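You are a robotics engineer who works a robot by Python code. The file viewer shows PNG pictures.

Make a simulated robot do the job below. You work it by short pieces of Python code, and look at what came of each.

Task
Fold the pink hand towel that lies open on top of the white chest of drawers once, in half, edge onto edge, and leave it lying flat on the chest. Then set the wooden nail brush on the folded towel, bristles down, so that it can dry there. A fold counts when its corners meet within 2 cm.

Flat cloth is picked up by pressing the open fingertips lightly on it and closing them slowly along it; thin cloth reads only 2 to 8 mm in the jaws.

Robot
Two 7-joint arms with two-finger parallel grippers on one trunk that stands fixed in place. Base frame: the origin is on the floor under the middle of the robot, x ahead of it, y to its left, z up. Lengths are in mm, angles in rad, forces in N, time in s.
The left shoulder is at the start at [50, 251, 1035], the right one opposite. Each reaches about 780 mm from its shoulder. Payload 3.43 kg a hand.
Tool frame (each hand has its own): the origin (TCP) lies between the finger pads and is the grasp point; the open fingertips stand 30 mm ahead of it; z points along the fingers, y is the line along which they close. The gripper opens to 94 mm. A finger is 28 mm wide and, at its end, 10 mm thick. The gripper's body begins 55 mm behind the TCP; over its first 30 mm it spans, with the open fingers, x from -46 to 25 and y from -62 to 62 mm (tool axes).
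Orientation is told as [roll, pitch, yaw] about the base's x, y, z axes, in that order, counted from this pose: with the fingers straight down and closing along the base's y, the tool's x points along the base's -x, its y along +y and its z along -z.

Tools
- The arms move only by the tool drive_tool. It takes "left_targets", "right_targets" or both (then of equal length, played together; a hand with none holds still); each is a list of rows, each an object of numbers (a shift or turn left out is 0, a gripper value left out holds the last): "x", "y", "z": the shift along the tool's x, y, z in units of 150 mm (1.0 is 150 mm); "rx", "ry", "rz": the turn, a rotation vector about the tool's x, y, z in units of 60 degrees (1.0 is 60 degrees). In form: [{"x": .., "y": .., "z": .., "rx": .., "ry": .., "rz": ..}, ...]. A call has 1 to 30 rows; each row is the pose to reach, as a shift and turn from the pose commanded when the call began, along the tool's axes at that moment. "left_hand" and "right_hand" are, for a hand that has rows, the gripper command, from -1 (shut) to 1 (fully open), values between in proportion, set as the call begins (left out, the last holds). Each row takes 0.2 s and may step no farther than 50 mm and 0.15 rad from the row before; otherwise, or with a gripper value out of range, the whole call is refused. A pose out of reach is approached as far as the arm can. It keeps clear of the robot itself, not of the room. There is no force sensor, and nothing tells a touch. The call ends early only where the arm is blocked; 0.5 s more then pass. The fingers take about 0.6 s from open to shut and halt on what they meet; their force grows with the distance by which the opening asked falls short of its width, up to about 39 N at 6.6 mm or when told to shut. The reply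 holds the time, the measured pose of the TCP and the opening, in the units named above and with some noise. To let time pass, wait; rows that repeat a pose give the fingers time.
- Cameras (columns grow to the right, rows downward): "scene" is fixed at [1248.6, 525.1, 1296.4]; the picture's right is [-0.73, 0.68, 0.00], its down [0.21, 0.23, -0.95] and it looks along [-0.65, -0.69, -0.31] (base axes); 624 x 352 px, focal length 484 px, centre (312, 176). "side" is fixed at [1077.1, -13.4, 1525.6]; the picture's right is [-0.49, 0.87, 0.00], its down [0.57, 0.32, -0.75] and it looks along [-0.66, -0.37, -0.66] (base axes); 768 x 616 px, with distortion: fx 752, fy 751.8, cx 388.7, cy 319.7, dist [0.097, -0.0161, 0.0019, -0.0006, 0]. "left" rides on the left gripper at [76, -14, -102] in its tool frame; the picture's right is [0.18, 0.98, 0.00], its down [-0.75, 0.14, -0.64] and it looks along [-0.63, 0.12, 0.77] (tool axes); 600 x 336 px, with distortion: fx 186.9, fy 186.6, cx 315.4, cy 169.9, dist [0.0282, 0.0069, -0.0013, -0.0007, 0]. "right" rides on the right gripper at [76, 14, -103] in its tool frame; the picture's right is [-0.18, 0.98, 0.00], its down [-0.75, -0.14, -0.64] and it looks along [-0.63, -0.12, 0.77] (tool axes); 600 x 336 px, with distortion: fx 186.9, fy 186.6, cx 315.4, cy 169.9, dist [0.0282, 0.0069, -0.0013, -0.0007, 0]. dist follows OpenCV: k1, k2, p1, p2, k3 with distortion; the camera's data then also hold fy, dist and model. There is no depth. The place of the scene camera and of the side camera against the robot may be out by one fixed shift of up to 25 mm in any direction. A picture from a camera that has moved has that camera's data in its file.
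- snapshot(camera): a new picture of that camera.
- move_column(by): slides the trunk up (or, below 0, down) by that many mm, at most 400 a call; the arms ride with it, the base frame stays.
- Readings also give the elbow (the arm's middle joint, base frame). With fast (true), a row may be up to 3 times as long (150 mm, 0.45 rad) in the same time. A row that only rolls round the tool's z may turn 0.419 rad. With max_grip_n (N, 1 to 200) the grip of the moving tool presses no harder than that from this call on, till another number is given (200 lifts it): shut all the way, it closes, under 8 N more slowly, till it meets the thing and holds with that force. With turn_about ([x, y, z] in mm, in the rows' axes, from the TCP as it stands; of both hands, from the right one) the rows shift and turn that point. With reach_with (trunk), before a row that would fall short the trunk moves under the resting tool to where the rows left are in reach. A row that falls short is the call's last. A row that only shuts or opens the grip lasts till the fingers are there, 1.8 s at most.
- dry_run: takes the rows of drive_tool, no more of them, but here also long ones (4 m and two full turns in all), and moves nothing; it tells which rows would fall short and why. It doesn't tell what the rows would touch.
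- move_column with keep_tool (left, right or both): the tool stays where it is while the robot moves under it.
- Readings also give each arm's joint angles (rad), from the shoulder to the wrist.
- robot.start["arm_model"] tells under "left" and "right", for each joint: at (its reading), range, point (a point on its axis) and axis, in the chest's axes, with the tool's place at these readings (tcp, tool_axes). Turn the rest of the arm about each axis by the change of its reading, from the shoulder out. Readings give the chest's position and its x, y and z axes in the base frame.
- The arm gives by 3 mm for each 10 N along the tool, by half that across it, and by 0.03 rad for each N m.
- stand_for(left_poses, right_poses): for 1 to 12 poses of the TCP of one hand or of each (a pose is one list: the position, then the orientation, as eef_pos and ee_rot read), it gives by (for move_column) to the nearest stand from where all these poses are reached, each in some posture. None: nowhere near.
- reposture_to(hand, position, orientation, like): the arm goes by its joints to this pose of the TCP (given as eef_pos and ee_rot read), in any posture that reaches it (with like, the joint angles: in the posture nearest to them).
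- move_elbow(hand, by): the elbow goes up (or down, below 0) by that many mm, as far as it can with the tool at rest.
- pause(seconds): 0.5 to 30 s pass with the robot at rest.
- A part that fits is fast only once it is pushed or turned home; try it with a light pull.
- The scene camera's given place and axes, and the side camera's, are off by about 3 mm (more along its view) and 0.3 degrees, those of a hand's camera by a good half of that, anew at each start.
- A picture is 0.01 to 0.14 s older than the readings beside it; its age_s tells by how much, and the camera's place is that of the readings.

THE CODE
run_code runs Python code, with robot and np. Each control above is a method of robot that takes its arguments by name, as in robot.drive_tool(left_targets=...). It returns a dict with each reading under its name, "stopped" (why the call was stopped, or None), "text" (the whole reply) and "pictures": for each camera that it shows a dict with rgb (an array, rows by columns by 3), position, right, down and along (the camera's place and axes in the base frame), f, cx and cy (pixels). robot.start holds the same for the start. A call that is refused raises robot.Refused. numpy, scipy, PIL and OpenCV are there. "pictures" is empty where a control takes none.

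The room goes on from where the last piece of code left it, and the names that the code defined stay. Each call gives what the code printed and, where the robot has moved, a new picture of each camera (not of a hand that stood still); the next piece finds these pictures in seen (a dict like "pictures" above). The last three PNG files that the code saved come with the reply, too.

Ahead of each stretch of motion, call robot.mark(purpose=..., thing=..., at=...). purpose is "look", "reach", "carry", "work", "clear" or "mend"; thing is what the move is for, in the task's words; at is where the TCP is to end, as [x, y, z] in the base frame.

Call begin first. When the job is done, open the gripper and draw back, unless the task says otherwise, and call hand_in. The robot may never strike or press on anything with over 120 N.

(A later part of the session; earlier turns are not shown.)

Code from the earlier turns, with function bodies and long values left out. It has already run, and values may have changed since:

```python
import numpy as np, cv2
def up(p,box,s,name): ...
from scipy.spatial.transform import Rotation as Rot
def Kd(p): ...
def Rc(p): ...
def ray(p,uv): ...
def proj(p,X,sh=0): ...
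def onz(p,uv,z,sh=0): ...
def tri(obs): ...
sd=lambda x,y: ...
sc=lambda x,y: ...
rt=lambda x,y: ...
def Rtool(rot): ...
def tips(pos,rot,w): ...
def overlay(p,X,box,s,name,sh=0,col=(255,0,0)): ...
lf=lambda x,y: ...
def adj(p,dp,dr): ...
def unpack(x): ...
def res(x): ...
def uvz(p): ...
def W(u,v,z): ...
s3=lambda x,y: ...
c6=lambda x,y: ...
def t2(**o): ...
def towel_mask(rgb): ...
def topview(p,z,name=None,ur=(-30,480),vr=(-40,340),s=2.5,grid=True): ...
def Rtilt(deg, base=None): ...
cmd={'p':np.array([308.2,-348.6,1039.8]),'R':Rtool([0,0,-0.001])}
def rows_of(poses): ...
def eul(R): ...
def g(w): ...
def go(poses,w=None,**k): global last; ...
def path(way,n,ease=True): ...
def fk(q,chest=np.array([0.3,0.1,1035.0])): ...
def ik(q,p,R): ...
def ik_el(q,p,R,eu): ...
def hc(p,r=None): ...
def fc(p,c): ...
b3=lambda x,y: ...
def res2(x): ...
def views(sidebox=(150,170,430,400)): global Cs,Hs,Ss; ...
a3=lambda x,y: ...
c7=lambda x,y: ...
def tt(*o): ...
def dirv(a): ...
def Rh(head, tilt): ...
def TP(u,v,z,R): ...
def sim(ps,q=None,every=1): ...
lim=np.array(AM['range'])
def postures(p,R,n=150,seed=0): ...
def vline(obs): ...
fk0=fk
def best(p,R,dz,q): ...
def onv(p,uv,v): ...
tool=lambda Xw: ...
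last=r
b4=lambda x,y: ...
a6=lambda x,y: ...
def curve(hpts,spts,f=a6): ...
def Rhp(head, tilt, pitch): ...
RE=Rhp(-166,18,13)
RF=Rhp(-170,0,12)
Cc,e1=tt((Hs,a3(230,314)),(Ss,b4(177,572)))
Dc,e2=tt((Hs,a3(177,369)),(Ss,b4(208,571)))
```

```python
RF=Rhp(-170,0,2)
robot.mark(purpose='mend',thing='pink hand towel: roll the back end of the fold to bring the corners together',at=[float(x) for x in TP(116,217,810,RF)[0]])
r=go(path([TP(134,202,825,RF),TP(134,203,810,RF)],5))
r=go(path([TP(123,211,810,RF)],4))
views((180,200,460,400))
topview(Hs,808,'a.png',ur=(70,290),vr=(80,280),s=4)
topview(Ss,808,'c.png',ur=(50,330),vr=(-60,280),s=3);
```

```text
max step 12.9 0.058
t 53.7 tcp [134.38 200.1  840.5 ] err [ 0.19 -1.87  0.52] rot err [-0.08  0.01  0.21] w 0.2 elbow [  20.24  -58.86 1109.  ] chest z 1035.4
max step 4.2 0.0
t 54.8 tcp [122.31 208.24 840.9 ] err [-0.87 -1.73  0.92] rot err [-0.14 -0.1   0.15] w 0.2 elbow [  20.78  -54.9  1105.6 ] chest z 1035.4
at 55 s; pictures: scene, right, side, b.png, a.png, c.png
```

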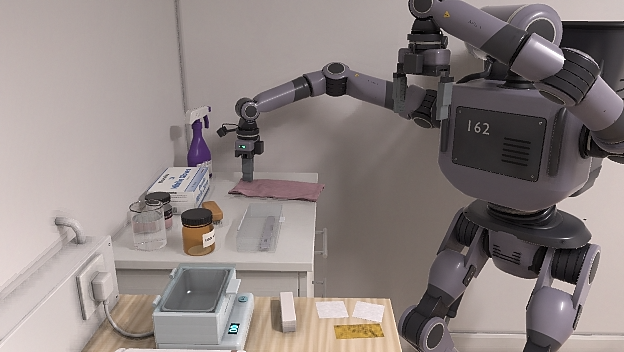

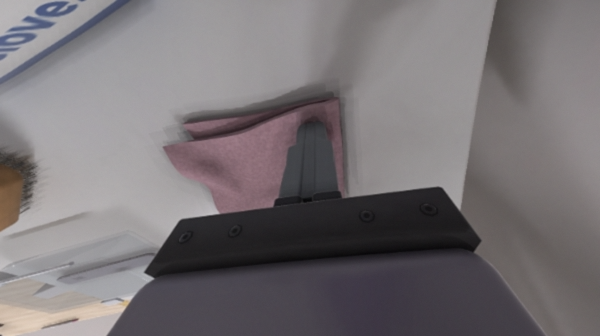

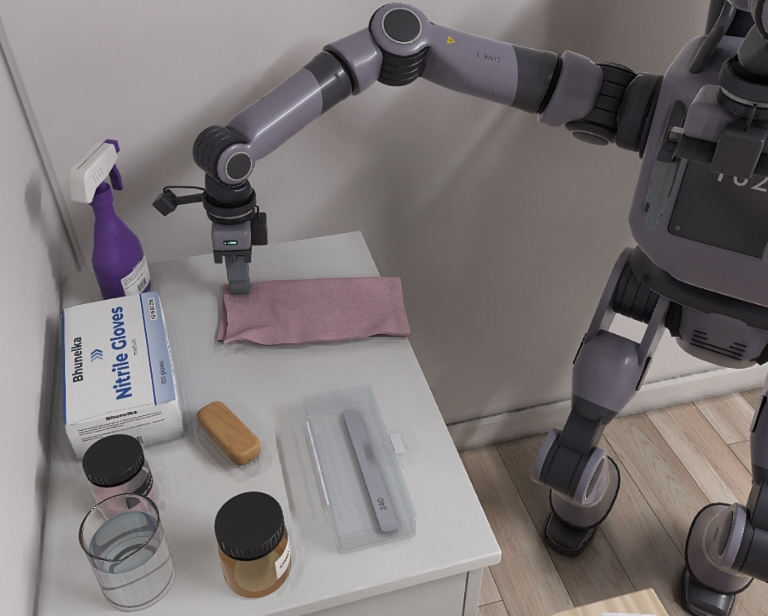

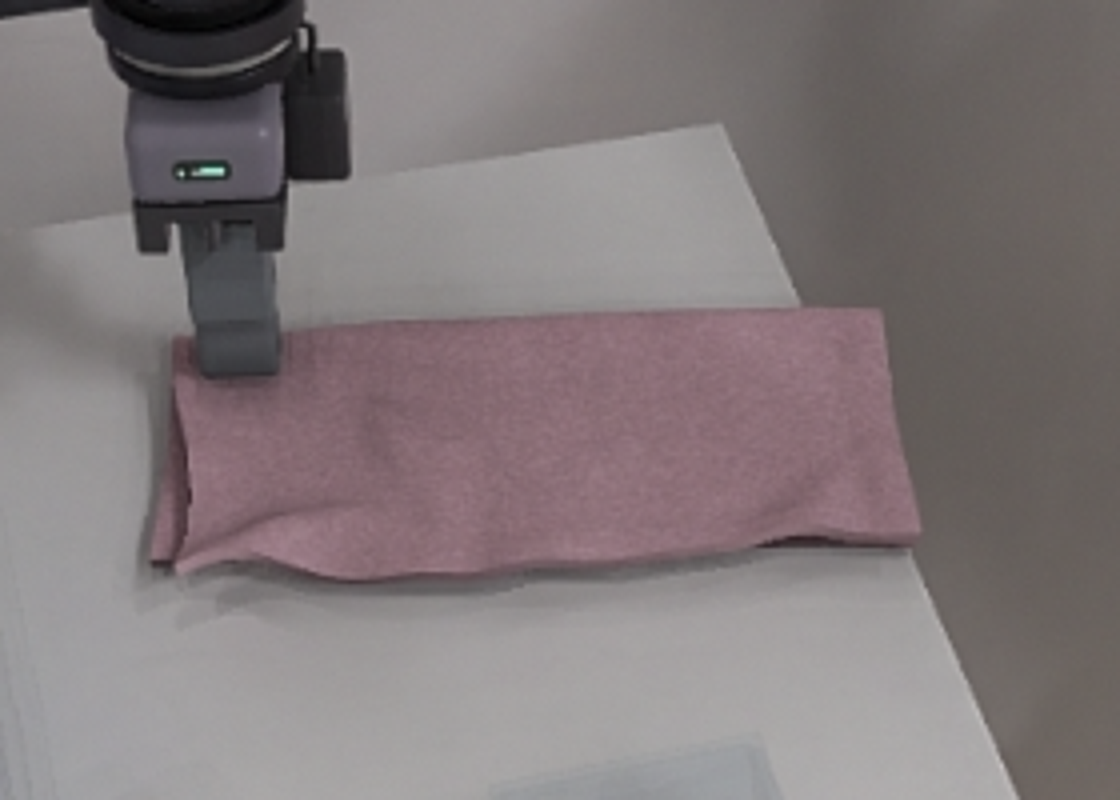

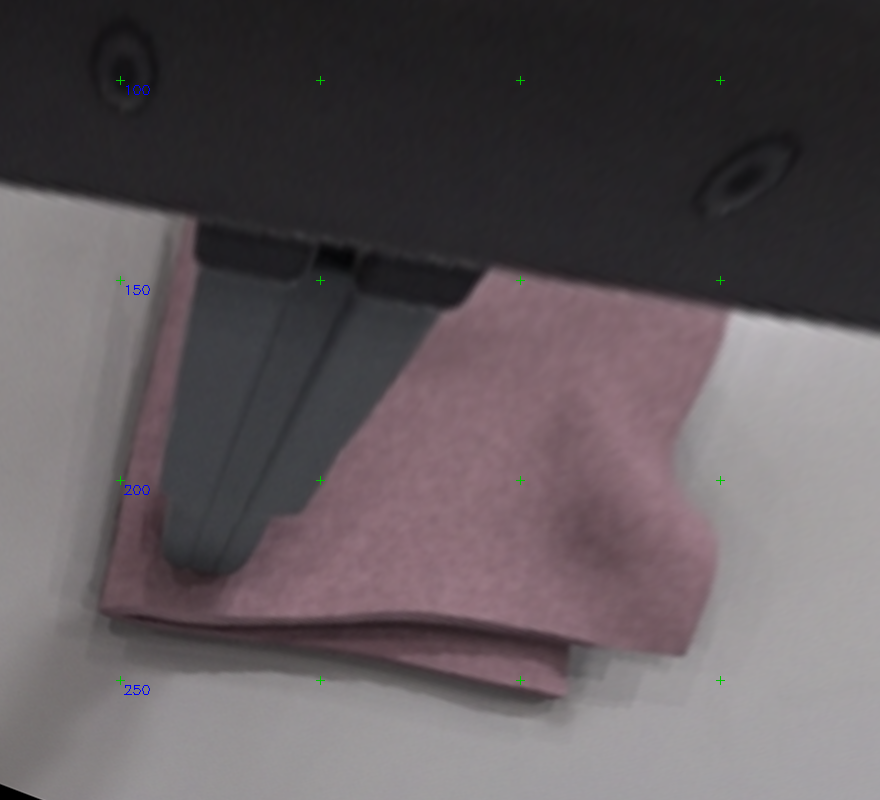

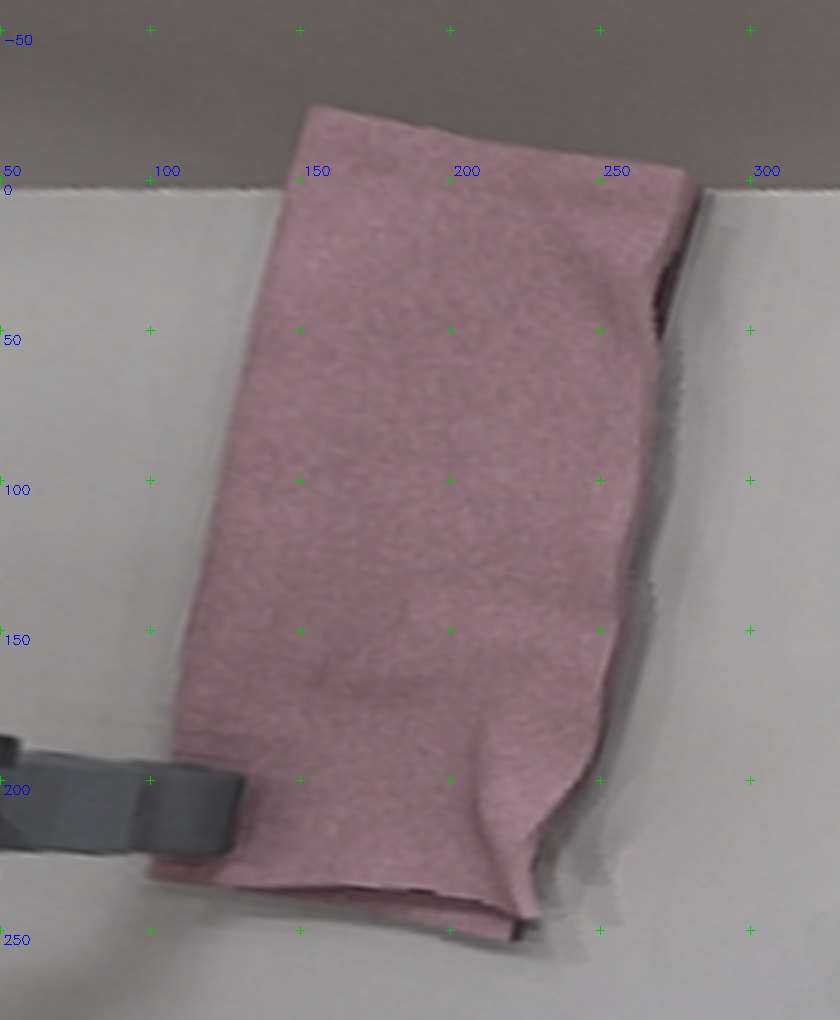

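```python
robot.mark(purpose='mend',thing='pink hand towel: draw it back from the front edge of the chest',at=[float(x) for x in TP(124,245,810,RF)[0]])
RF2=Rhp(-175,0,4)
r=go(path([TP(124,245,810,RF2)],7))
views((150,200,430,400))
topview(Hs,808,'a.png',ur=(70,290),vr=(120,320),s=4)
topview(Ss,808,'c.png',ur=(50,330),vr=(-30,320),s=3);
```

```text
max step 6.3 0.018
t 56.6 tcp [125.72 242.69 840.6 ] err [ 1.54 -0.22  0.67] rot err [ 0.06  0.27 -0.16] w 0.2 elbow [  52.95  -41.14 1091.3 ] chest z 1035.4
at 57 s; pictures: scene, right, side, b.png, a.png, c.png
```

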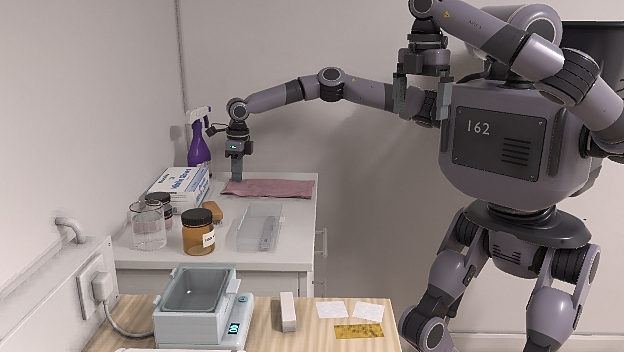

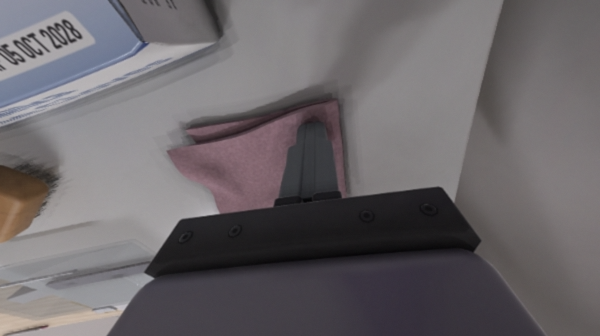

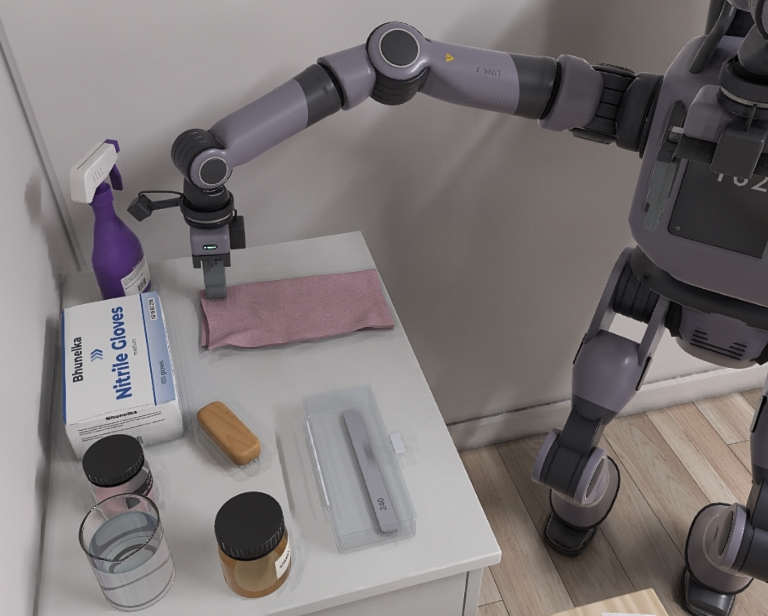

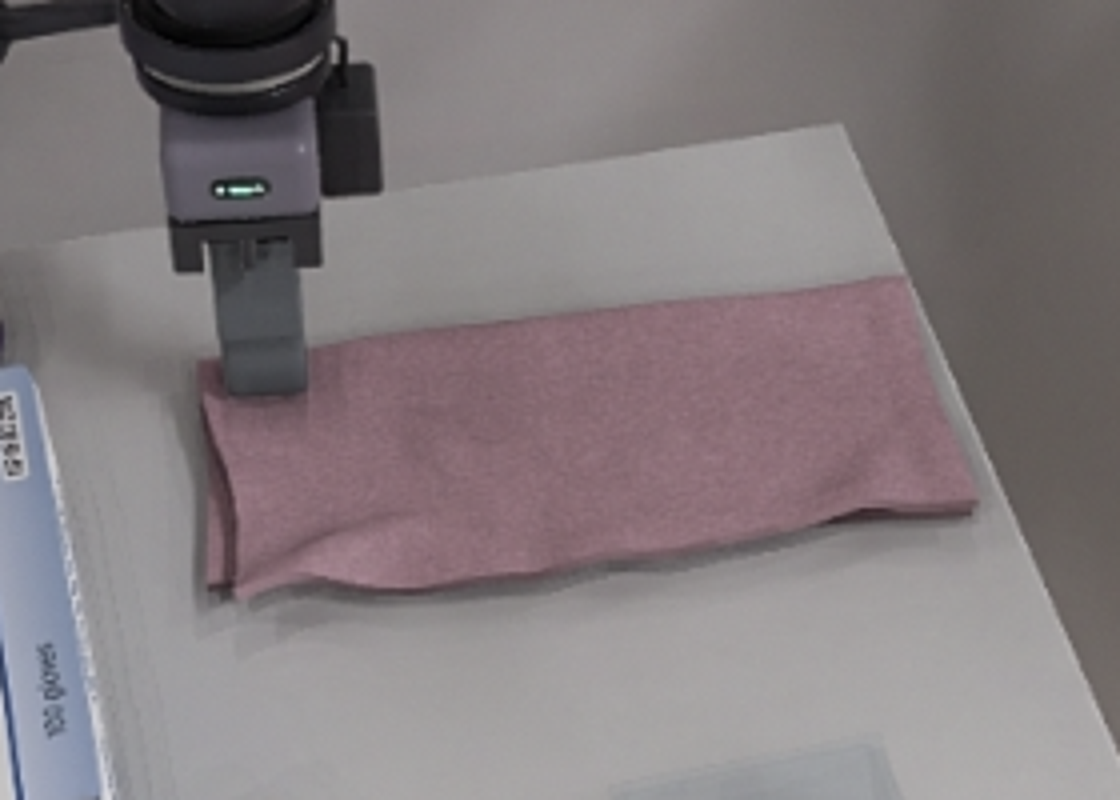

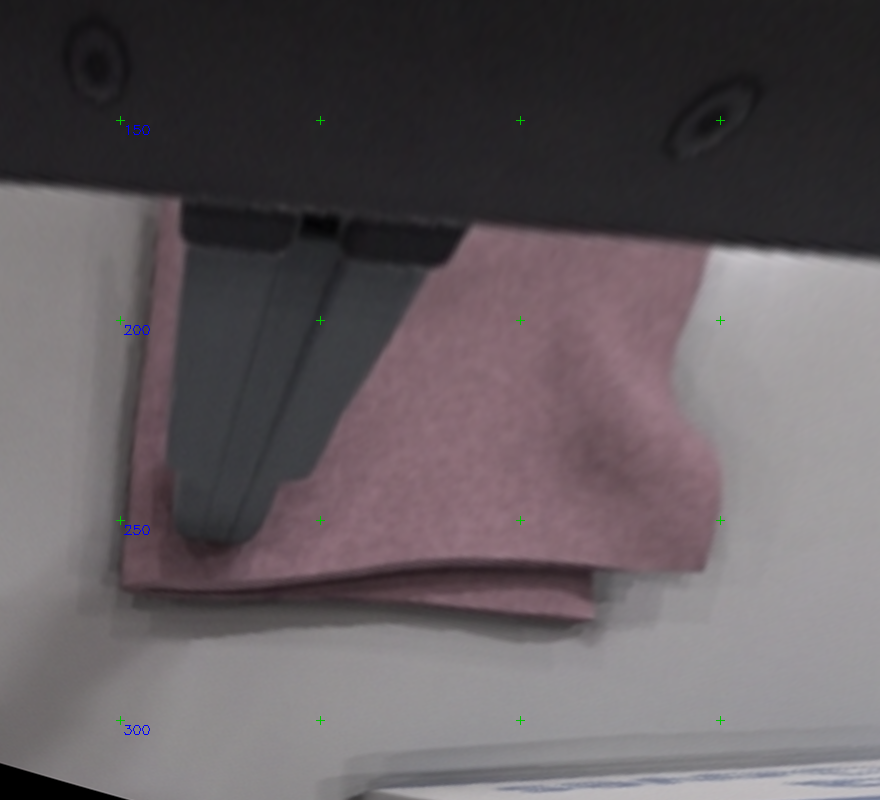

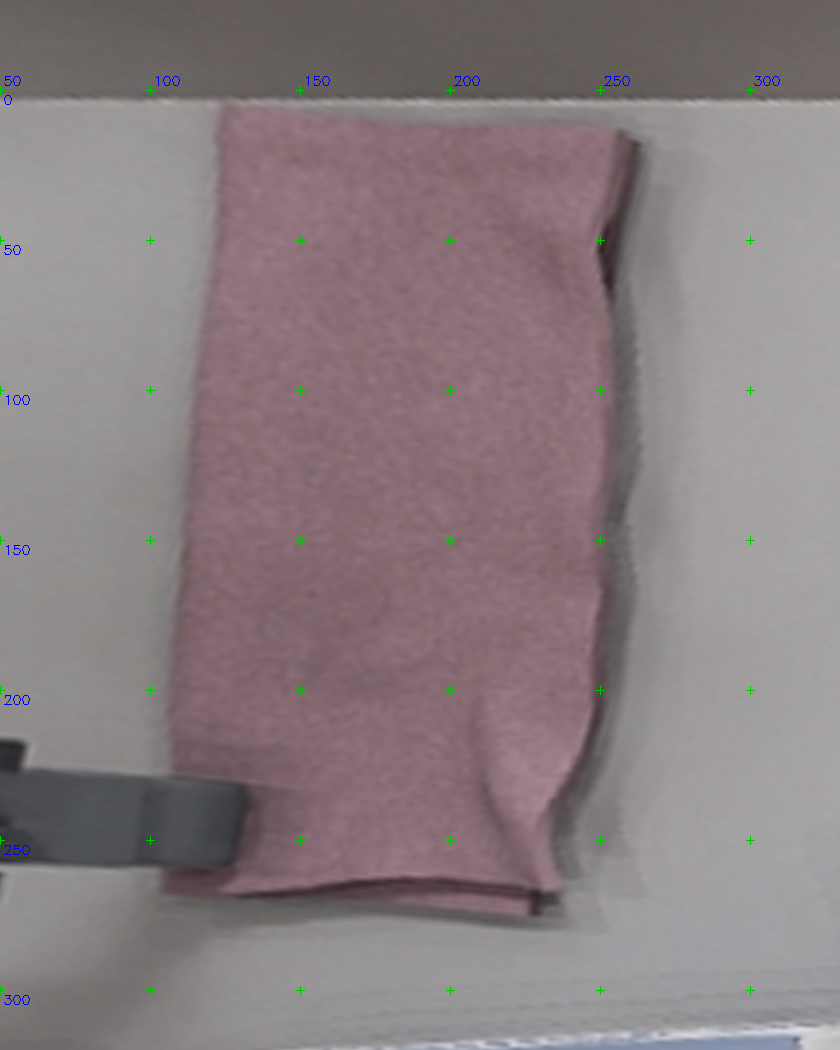

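```python
b4=lambda x,y:(150+x/4-.5,200+y/4-.5)
up(Hs,(150,80,360,215),5,'a.png');up(Ss,(190,315,270,365),13,'b.png');up(Cs,(210,165,330,215),10,'c.png')
print('C',tt((Hs,(185.5,130.5)),(Ss,b4(208,584))))
print('D',tt((Hs,(166.5,151)),(Ss,b4(236,594))))
print('nose',tt((Hs,(337,99)),(Ss,b4(198,362))))
print('A',uvz(onz(Ss,b4(976,499),810)),'B',uvz(onz(Ss,b4(972,510),803)))
```

```text
C (array([221.65, 274.12, 804.44]), [array([-1. , -1.2]), array([ 0.7, -0.3])])
D (array([239.68, 265.12, 813.89]), [array([-1. , -1.1]), array([ 0.7, -0.3])])
nose (array([100.15, 266.8 , 805.23]), [array([-0.6, -1.3]), array([ 0.6, -0.4])])
A [257.32  14.22 810.  ] B [254.96  14.99 803.  ]
at 57 s; pictures: a.png, b.png, c.png
```

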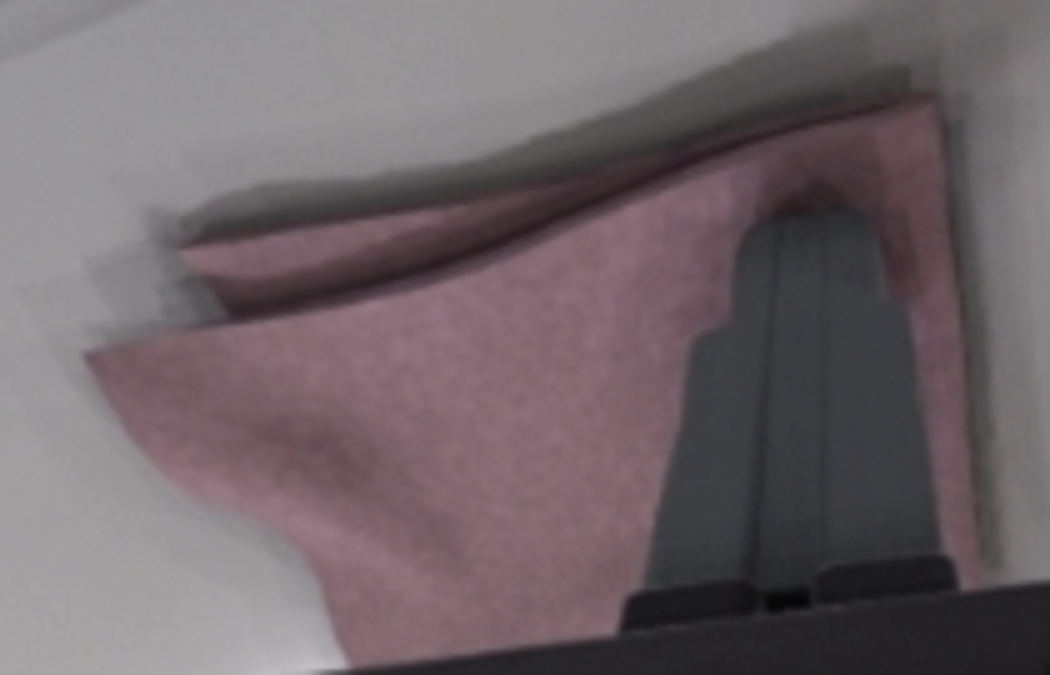

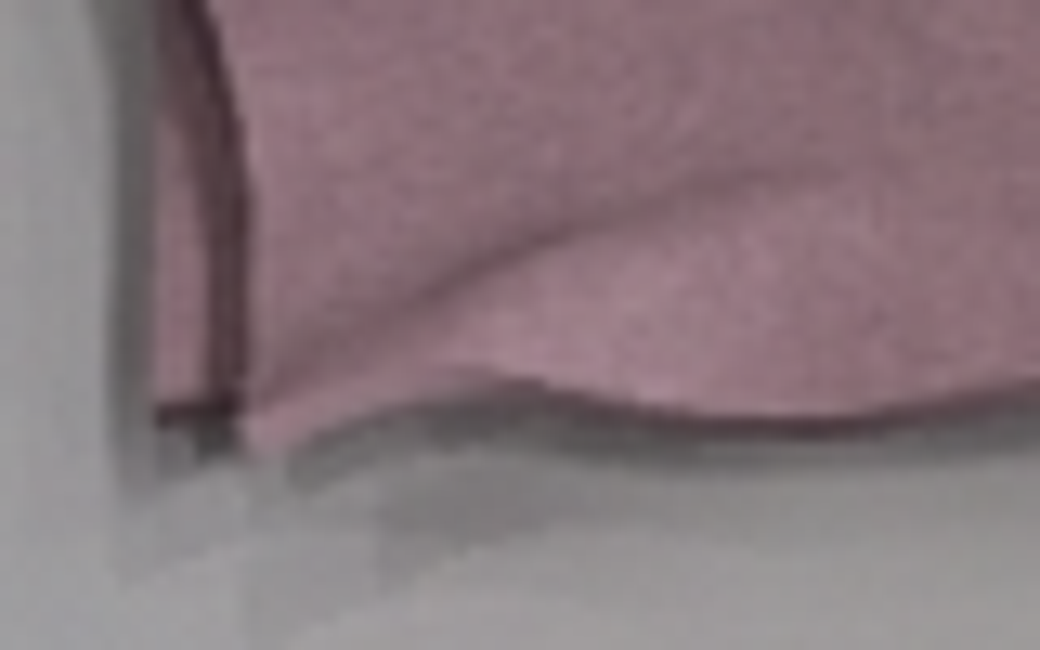

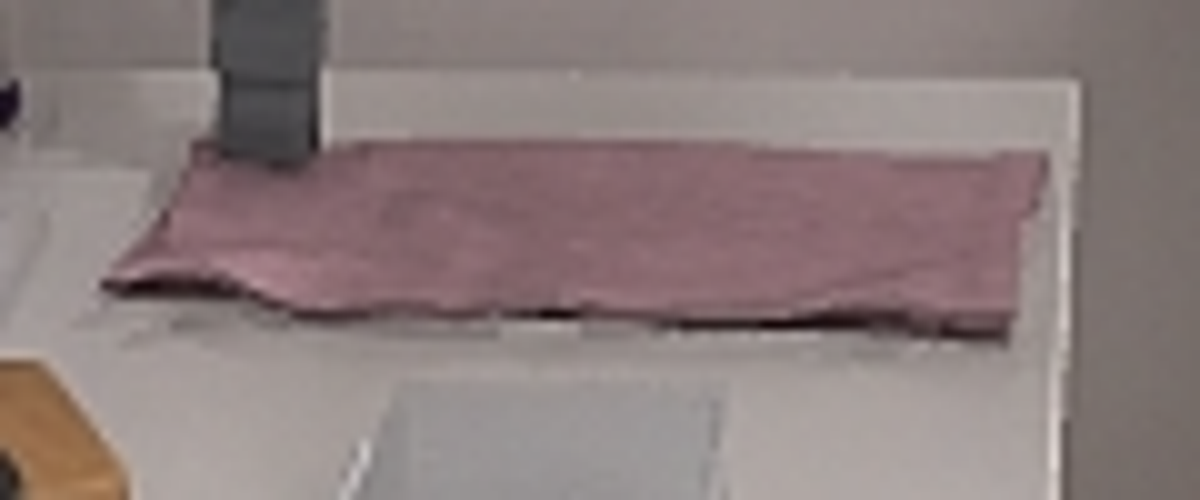

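```python
RG=Rhp(-171,35,19)
ps=path([TP(127,243,840,Rhp(-175,3,6)),TP(185,243,862,Rhp(-173,18,13)),TP(245,248,842,Rhp(-171,32,19)),TP(246,249,821,RG)],13)
sim(ps,every=3)
d=robot.dry_run(right_targets=rows_of(ps+[TP(220,246,817,RG)]))['text'];print(d)
if 'every row' in d:
    robot.mark(purpose='mend',thing='pink hand towel: regrip the top back corner',at=[float(x) for x in TP(220,246,817,RG)[0]])
    r=go(ps[:2])
    r=go(ps[2:],w=32);print(r['right_joint angles'])
    views((150,200,430,400))
```

```text
max step 22.0 0.076
tip [124.29 244.68 820.57] wrist [ 129.14  227.47 1039.84] el [  52.2   -44.13 1100.06] [-1.03  2.09  0.46  0.84  2.15 -1.25 -2.71]
tip [137.54 241.61 850.01] wrist [ 168.97  213.7  1065.95] el [  62.36  -48.1  1124.28] [-0.92  2.16  0.39  0.94  2.03 -1.28 -2.56]
tip [190.13 243.19 862.04] wrist [ 266.1   201.08 1064.16] el [ 130.04  -43.2  1135.76] [-1.02  2.39  0.36  0.92  1.99 -1.31 -2.38]
tip [240.88 246.7  847.99] wrist [ 353.09  195.27 1030.1 ] el [ 207.95  -43.41 1102.7 ] [-1.24  2.61  0.37  0.7   1.99 -1.4  -2.34]
tip [246. 249. 821.] wrist [375.04 196.92 991.4 ] el [ 235.82  -45.54 1063.1 ] [-1.4   2.69  0.37  0.52  2.   -1.43 -2.38]
right hand would fall short: row 10, 11, 12, 13, 14 (row 10: joint 1, 2 at its end (1 is at the shoulder); short by 15.0 mm and 0.052 rad; another posture of the arm reaches the last pose; with reach_with the robot looks for a place from which the rows are in reach)
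at 57 s; pictures: scene, side
```

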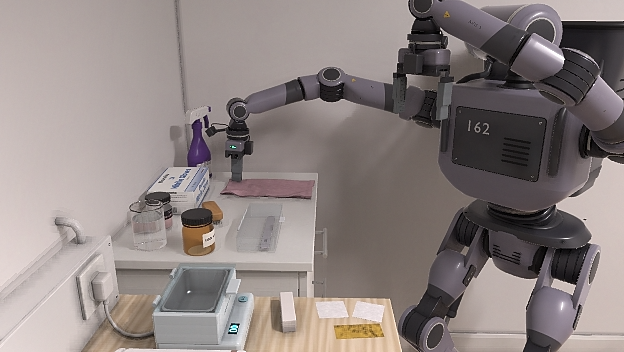

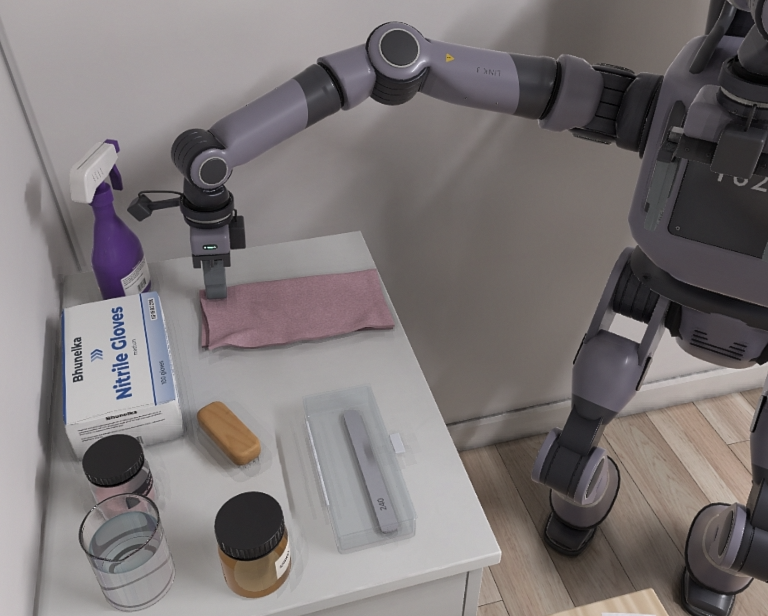

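```python
def margin(p,R,dz,q0=None):
    p=p-np.array([0,0,dz]);q0=np.array([-1.0,2.4,0.4,1.0,2.0,-1.3,-2.2]) if q0 is None else q0
    from scipy.optimize import minimize
    def con(x):
        t,Rr,ps,ax=fk0(x[:7]);return np.r_[(t-p)/300,Rot.from_matrix(R@Rr.T).as_rotvec()]
    s=minimize(lambda x:-x[7],np.r_[q0,0],method='SLSQP',constraints=[dict(type='eq',fun=con),dict(type='ineq',fun=lambda x:np.r_[x[:7]-lim[:,0]-x[7],lim[:,1]-x[:7]-x[7]])],options=dict(maxiter=80))
    return (round(s.x[7],3) if np.abs(con(s.x)).max()<1e-3 else None),s.x[:7]
for dz in(0,-100,-160,-220):
    print('dz',dz)
    print('  corner',[((tl,pt),margin(*TP(246,249,821,Rhp(-171,tl,pt)),dz)[0]) for tl,pt in[(35,19),(35,25),(30,20),(30,25),(25,20)]])
    print('  brush',[(tl,margin(*TP(405,262,818,Rh(-114,-tl)),dz,np.array([-1.0,2.4,0.4,1.0,1.8,-1.0,-1.2]))[0]) for tl in(24,28,32,36,40)])
```

```text
dz 0
  corner [((35, 19), np.float64(-0.228)), ((35, 25), np.float64(-0.121)), ((30, 20), np.float64(-0.123)), ((30, 25), np.float64(-0.061)), ((25, 20), np.float64(-0.057))]
  brush [(24, np.float64(-0.069)), (28, np.float64(-0.023)), (32, np.float64(0.011)), (36, np.float64(0.038)), (40, np.float64(0.057))]
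dz -100
  corner [((35, 19), np.float64(-0.094)), ((35, 25), np.float64(0.003)), ((30, 20), np.float64(-0.01)), ((30, 25), np.float64(0.055)), ((25, 20), np.float64(0.048))]
  brush [(24, np.float64(0.012)), (28, np.float64(0.068)), (32, np.float64(0.112)), (36, np.float64(0.148)), (40, np.float64(0.178))]
dz -160
  corner [((35, 19), np.float64(-0.142)), ((35, 25), np.float64(0.016)), ((30, 20), np.float64(-0.018)), ((30, 25), np.float64(0.066)), ((25, 20), np.float64(0.044))]
  brush [(24, np.float64(-0.011)), (28, np.float64(0.065)), (32, np.float64(0.12)), (36, np.float64(0.164)), (40, np.float64(0.201))]
dz -220
  corner [((35, 19), None), ((35, 25), np.float64(-0.044)), ((30, 20), None), ((30, 25), np.float64(0.014)), ((25, 20), None)]
  brush [(24, None), (28, np.float64(-0.016)), (32, np.float64(0.076)), (36, np.float64(0.137)), (40, np.float64(0.185))]
at 57 s; pictures: none, as the robot has not moved
```

```python
RG=Rhp(-171,30,25)
robot.mark(purpose='mend',thing='pink hand towel: regrip the top back corner',at=[float(x) for x in TP(222,243,815,RG)[0]])
r=go(path([TP(127,243,838,Rhp(-175,3,8)),TP(178,242,860,Rhp(-173,15,20))],7))
r=robot.move_column(by=-120,keep_tool='right');last=r
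print(r['stopped'],uvz(r['right_eef_pos'])-uvz(cmd['p']),uvz(r['right_elbow']),r['right_joint angles'],r['chest position'],r['left_eef_pos'])
ps=path([TP(232,245,845,Rhp(-171,27,25)),TP(240,246,819,RG)],7)
d=robot.dry_run(right_targets=rows_of(ps+[TP(221,243,815,RG)]))['text'];print(d)
if 'every row' in d and np.linalg.norm(np.array(r['right_eef_pos'])-cmd['p'])<6:
    r=go(ps,w=32);print(r['right_joint angles'])
views((150,200,430,400))
```

```text
max step 16.5 0.078
t 58.6 tcp [185.6  232.29 888.4 ] err [-0.89 -0.42  1.17] rot err [ 0.17 -0.12 -0.02] w 0.2 elbow [  88.09  -52.96 1152.1 ] chest z 1034.2
None [ 0.17 -0.77  0.77] [  88.7  -72.4 1074.2] [-0.672, 2.358, 0.297, 1.026, 1.923, -1.393, -2.417] [0.2, 0.2, 913.7] [399.5, -47.8, 1001.1]
max step 16.0 0.059
every row is in reach
t 62.6 tcp [254.45 235.51 842.2 ] err [-0.96 -0.1  -0.35] rot err [ 0.03  0.02 -0.05] w 32.4 elbow [ 177.61  -53.15 1027.2 ] chest z 913.9
[-1.014, 2.539, 0.496, 0.885, 1.73, -1.499, -2.288]
at 63 s; pictures: scene, right, left, side, a.png, b.png, c.png
```

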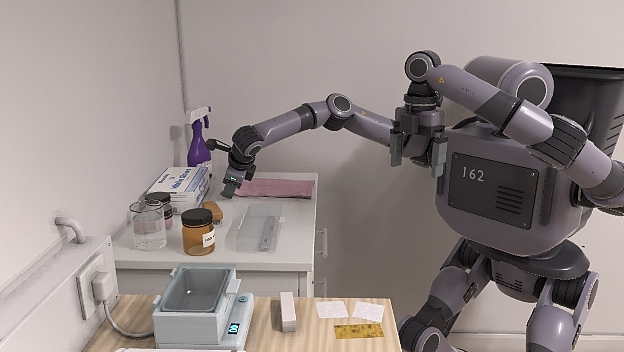

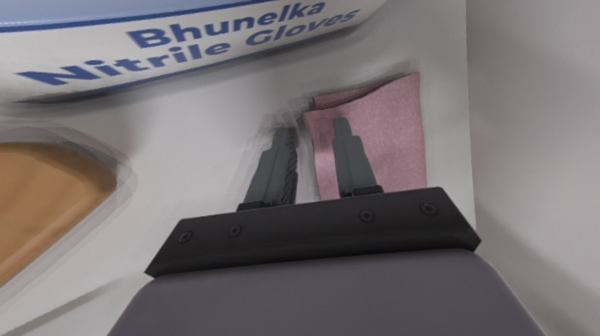

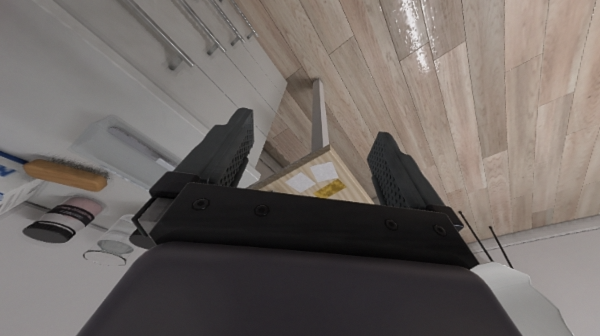

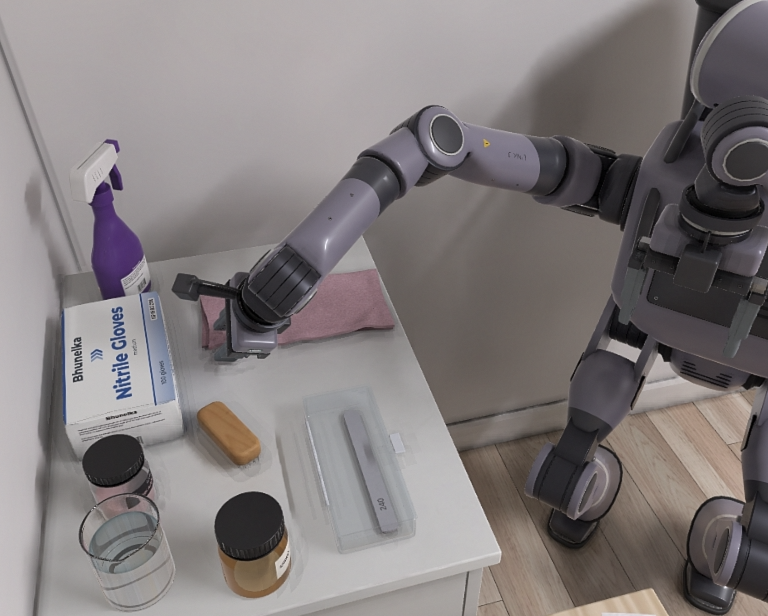

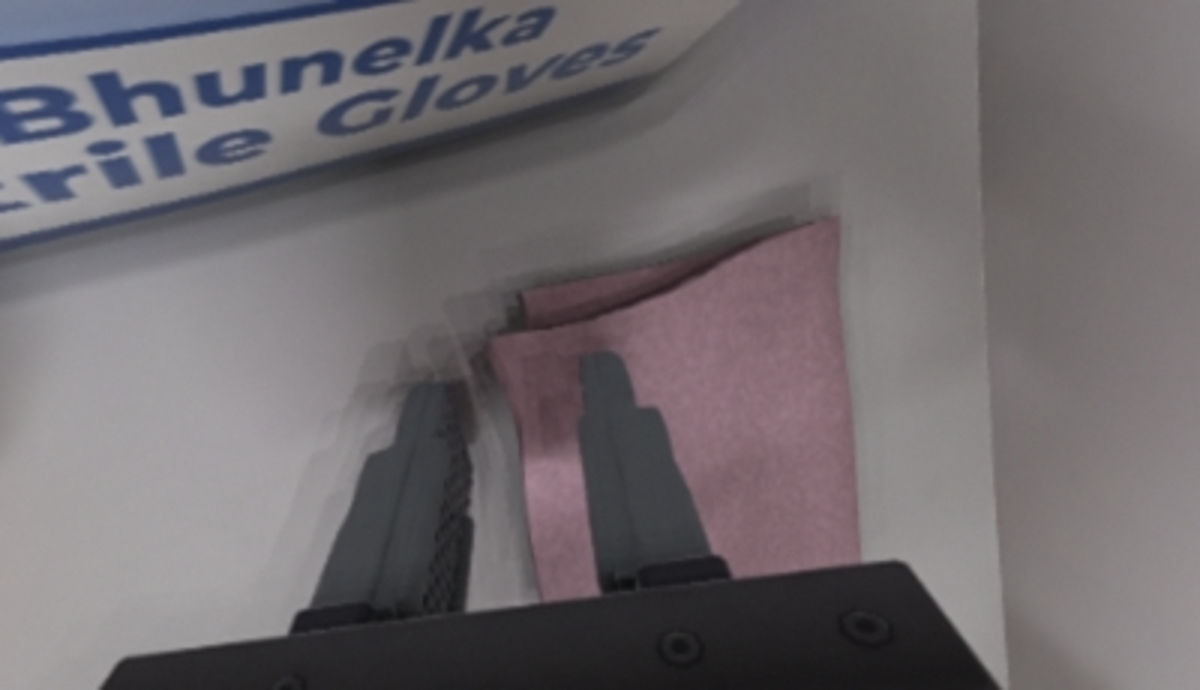

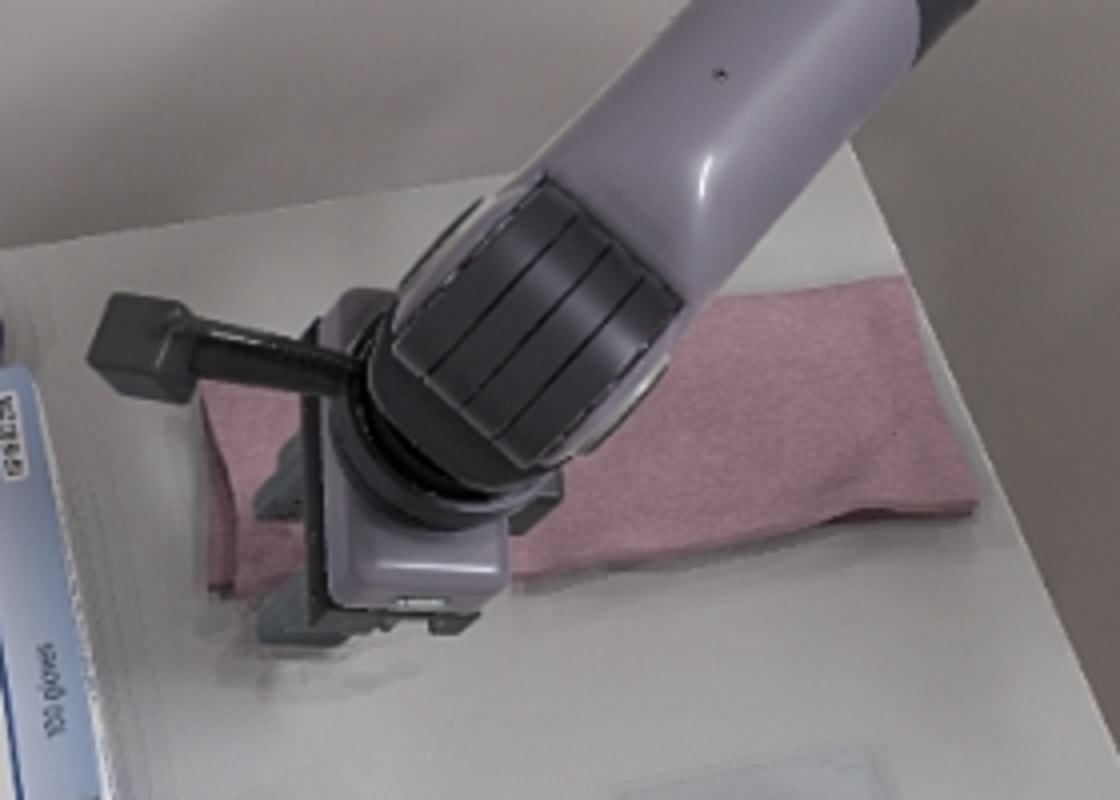

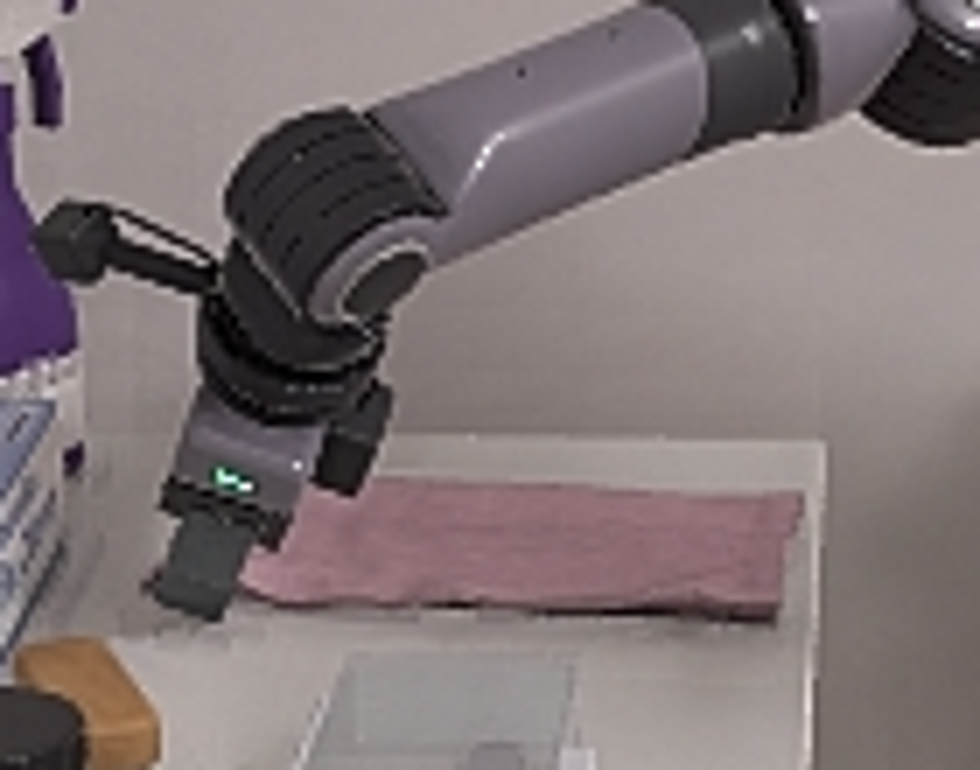

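```python
Rm=Rtool(last['right_ee_rot']);pm=np.array(last['right_eef_pos'])
s13=lambda x,y:(190+x/13-.5,315+y/13-.5)
curve([(497,342),(507,380),(520,420),(525,470),(529,520),(539,590)],[s13(*p) for p in[(250,435),(330,395),(400,372),(480,362),(560,375),(700,405),(830,408),(1030,380)]],f=a3)
print('C',tt((Hs,a3(524,293)),(Ss,b4(208,584))),'D',tt((Hs,a3(494,338)),(Ss,b4(236,594))))
p_,R_=TP(221,243,815,RG)
for x in(-14,0,14):
    print(x,'lower inner',uvz(p_+R_@[x,-17,28]),'lower outer',uvz(p_+R_@[x,-27,28]),'upper inner',uvz(p_+R_@[x,17,28]))
```

```text
(497, 342) [233.3  264.58 808.44] tool [13.26 -2.74 47.43] 0.0
(507, 380) [236.64 254.79 814.76] tool [ 6.7  -1.1  37.36] 0.0
(520, 420) [236.86 243.69 815.32] tool [-3.39  0.5  32.97] 0.0
(525, 470) [237.52 228.76 808.86] tool [-19.57  -1.27  32.55] 0.3
(529, 520) [239.   212.05 802.92] tool [-37.15  -3.23  30.68] 0.2
(539, 590) [244.48 190.93 805.78] tool [-55.35  -3.62  18.32] 0.3
C (array([216.81, 275.08, 799.87]), [array([-0.1, -0.4]), array([ 0.2, -0.1])]) D (array([233.74, 266.08, 808.28]), [array([-0.1, -0.3]), array([ 0.2, -0.1])])
-14 lower inner [235.63 231.62 802.95] lower outer [244.19 232.97 797.95] upper inner [206.55 227.01 819.95]
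0 lower inner [236.57 244.61 808.07] lower outer [245.12 245.96 803.07] upper inner [207.49 240.   825.07]
14 lower inner [237.51 257.6  813.19] lower outer [246.06 258.96 808.19] upper inner [208.42 253.   830.19]
at 63 s; pictures: none, as the robot has not moved
```

```python
r=go(path([TP(232,244,815.5,RG),TP(221,243,815,RG)],4))
r=go([TP(224,243.5,813.5,RG)],w=15)
views((150,200,430,400));up(Hs,(250,60,390,200),7,'a.png')
```

```text
max step 6.2 0.0
t 63.7 tcp [238.71 232.09 840.5 ] err [ 2.29 -0.51  1.95] rot err [ 0.17 -0.39  0.04] w 32.1 elbow [ 153.99  -52.58 1038.7 ] chest z 914.0
t 64.5 tcp [238.06 233.29 837.4 ] err [-1.35  0.19  0.35] rot err [0.3  0.33 0.07] w 15.0 elbow [ 157.3   -50.37 1038.8 ] chest z 913.9
at 65 s; pictures: scene, right, side, b.png, c.png, a.png
```

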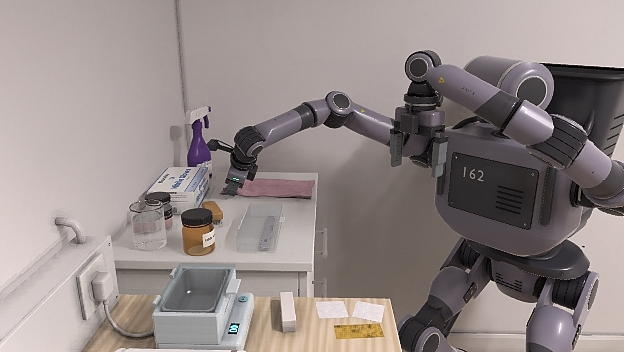

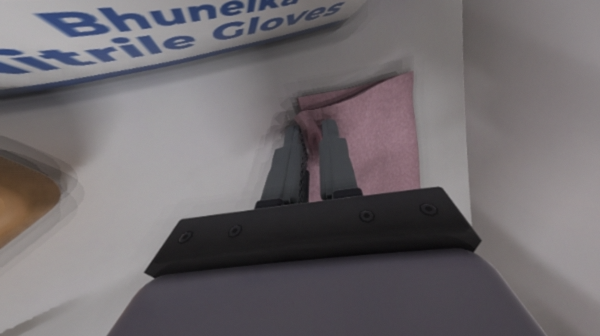

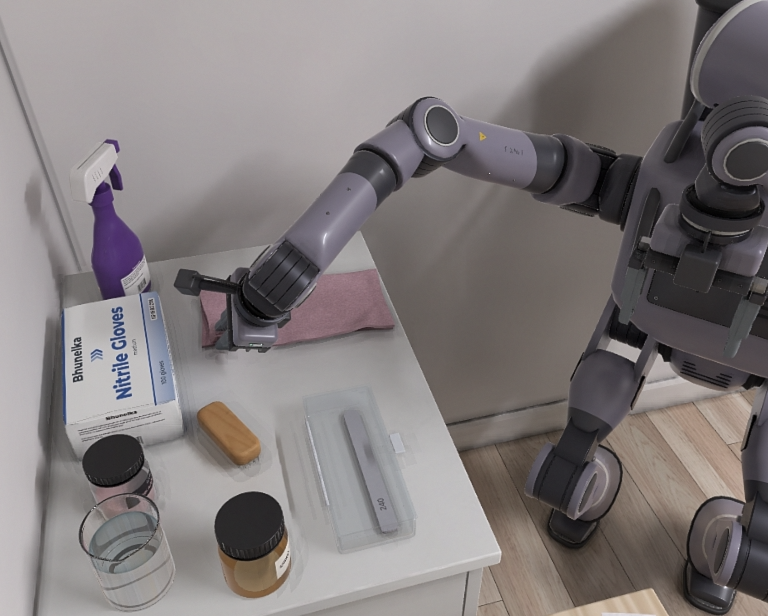

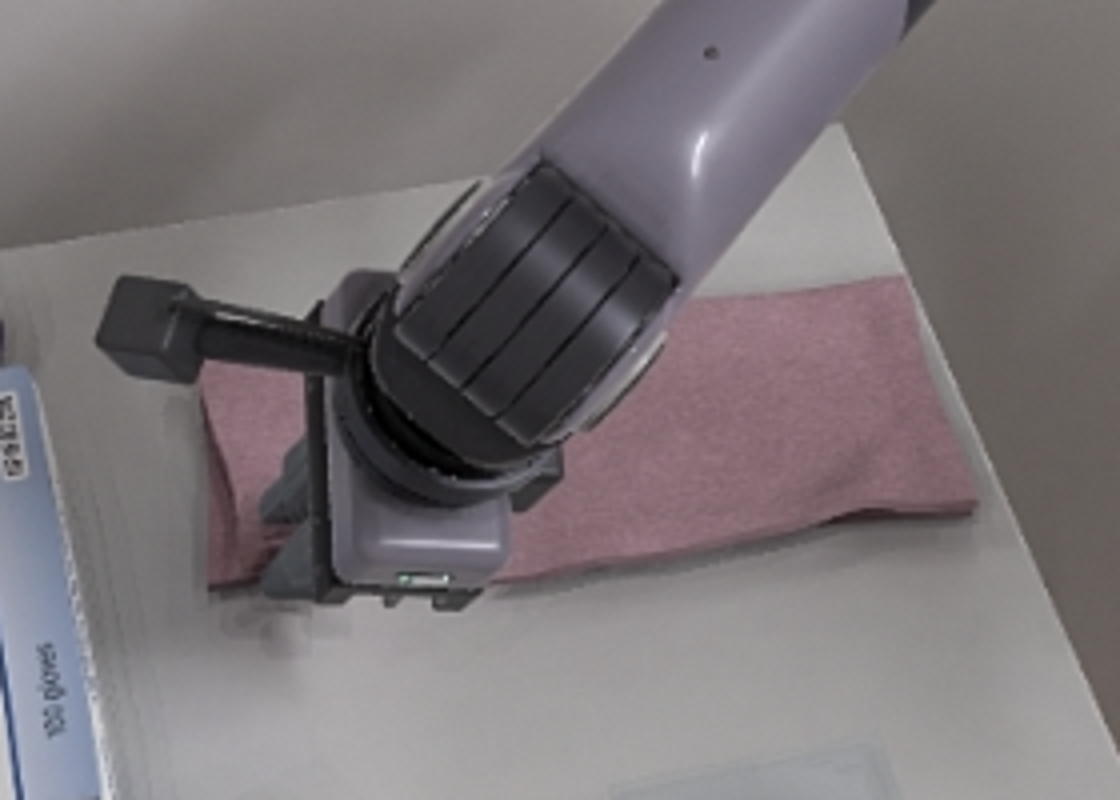

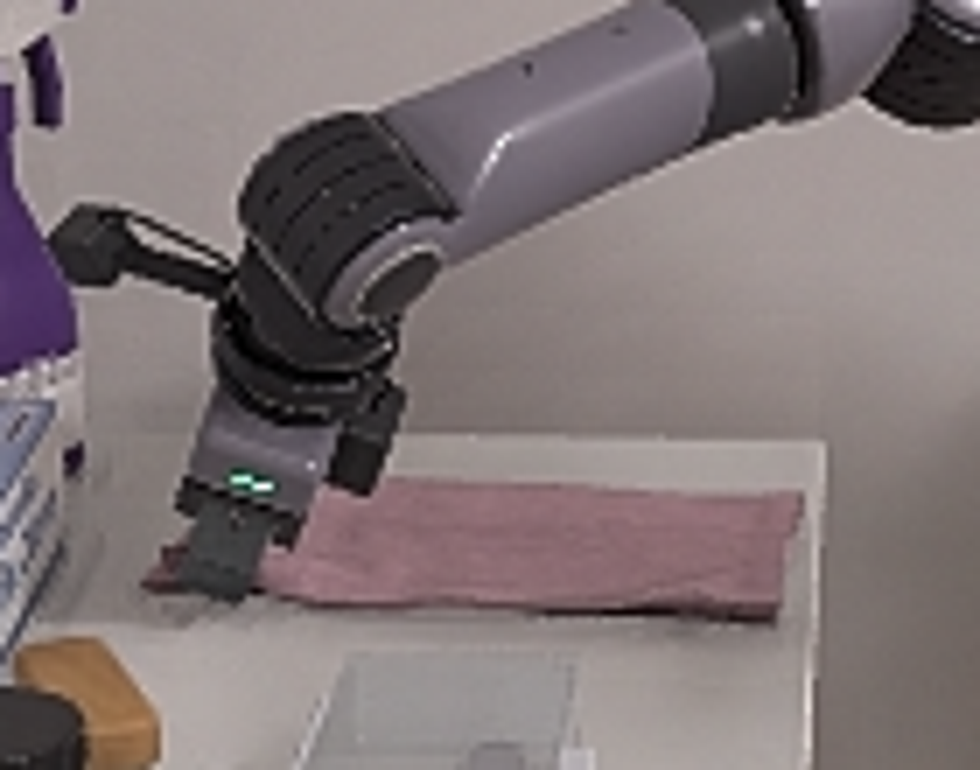

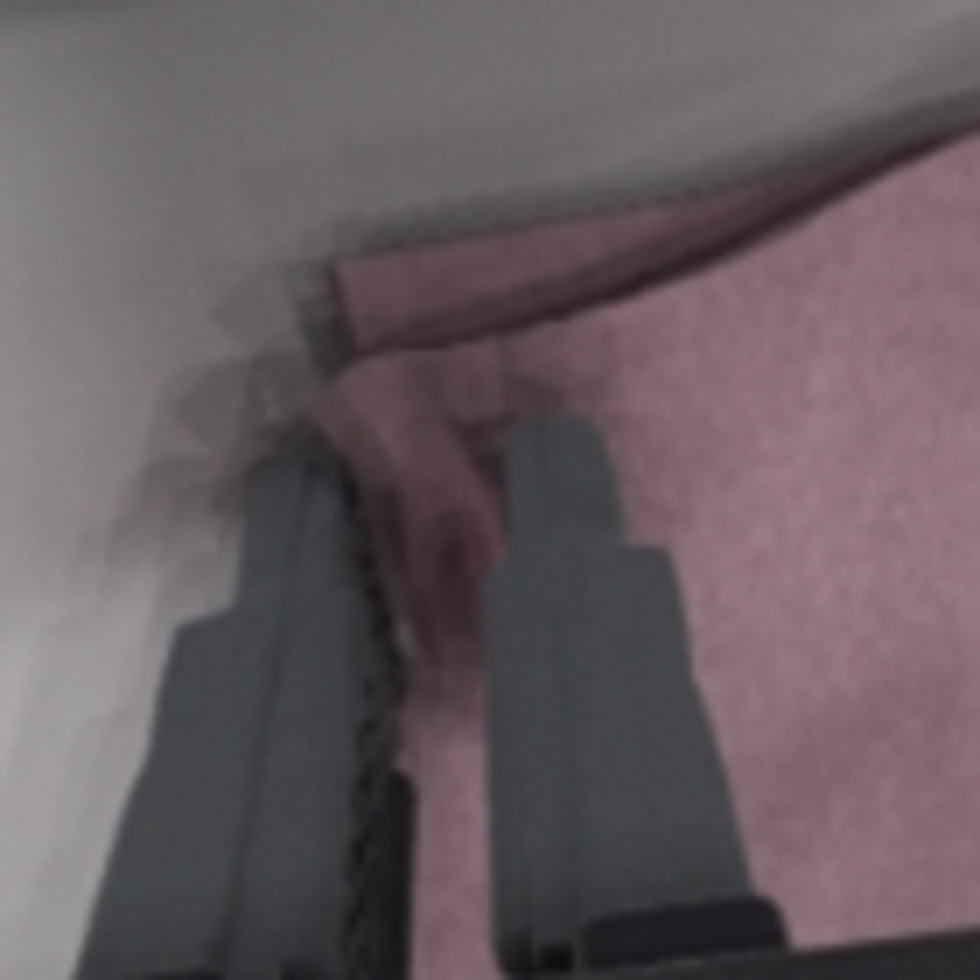

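```python
r=go([TP(225,243.5,813,RG)],w=0)
views((150,200,430,400));up(Hs,(250,60,390,200),7,'a.png')
```

```text
t 65.1 tcp [239.33 233.3  835.5 ] err [-1.08  0.2  -1.05] rot err [-0.15 -0.12 -0.01] w 3.6 elbow [ 155.76  -52.22 1036.1 ] chest z 913.9
at 65 s; pictures: scene, right, side, b.png, c.png, a.png
```

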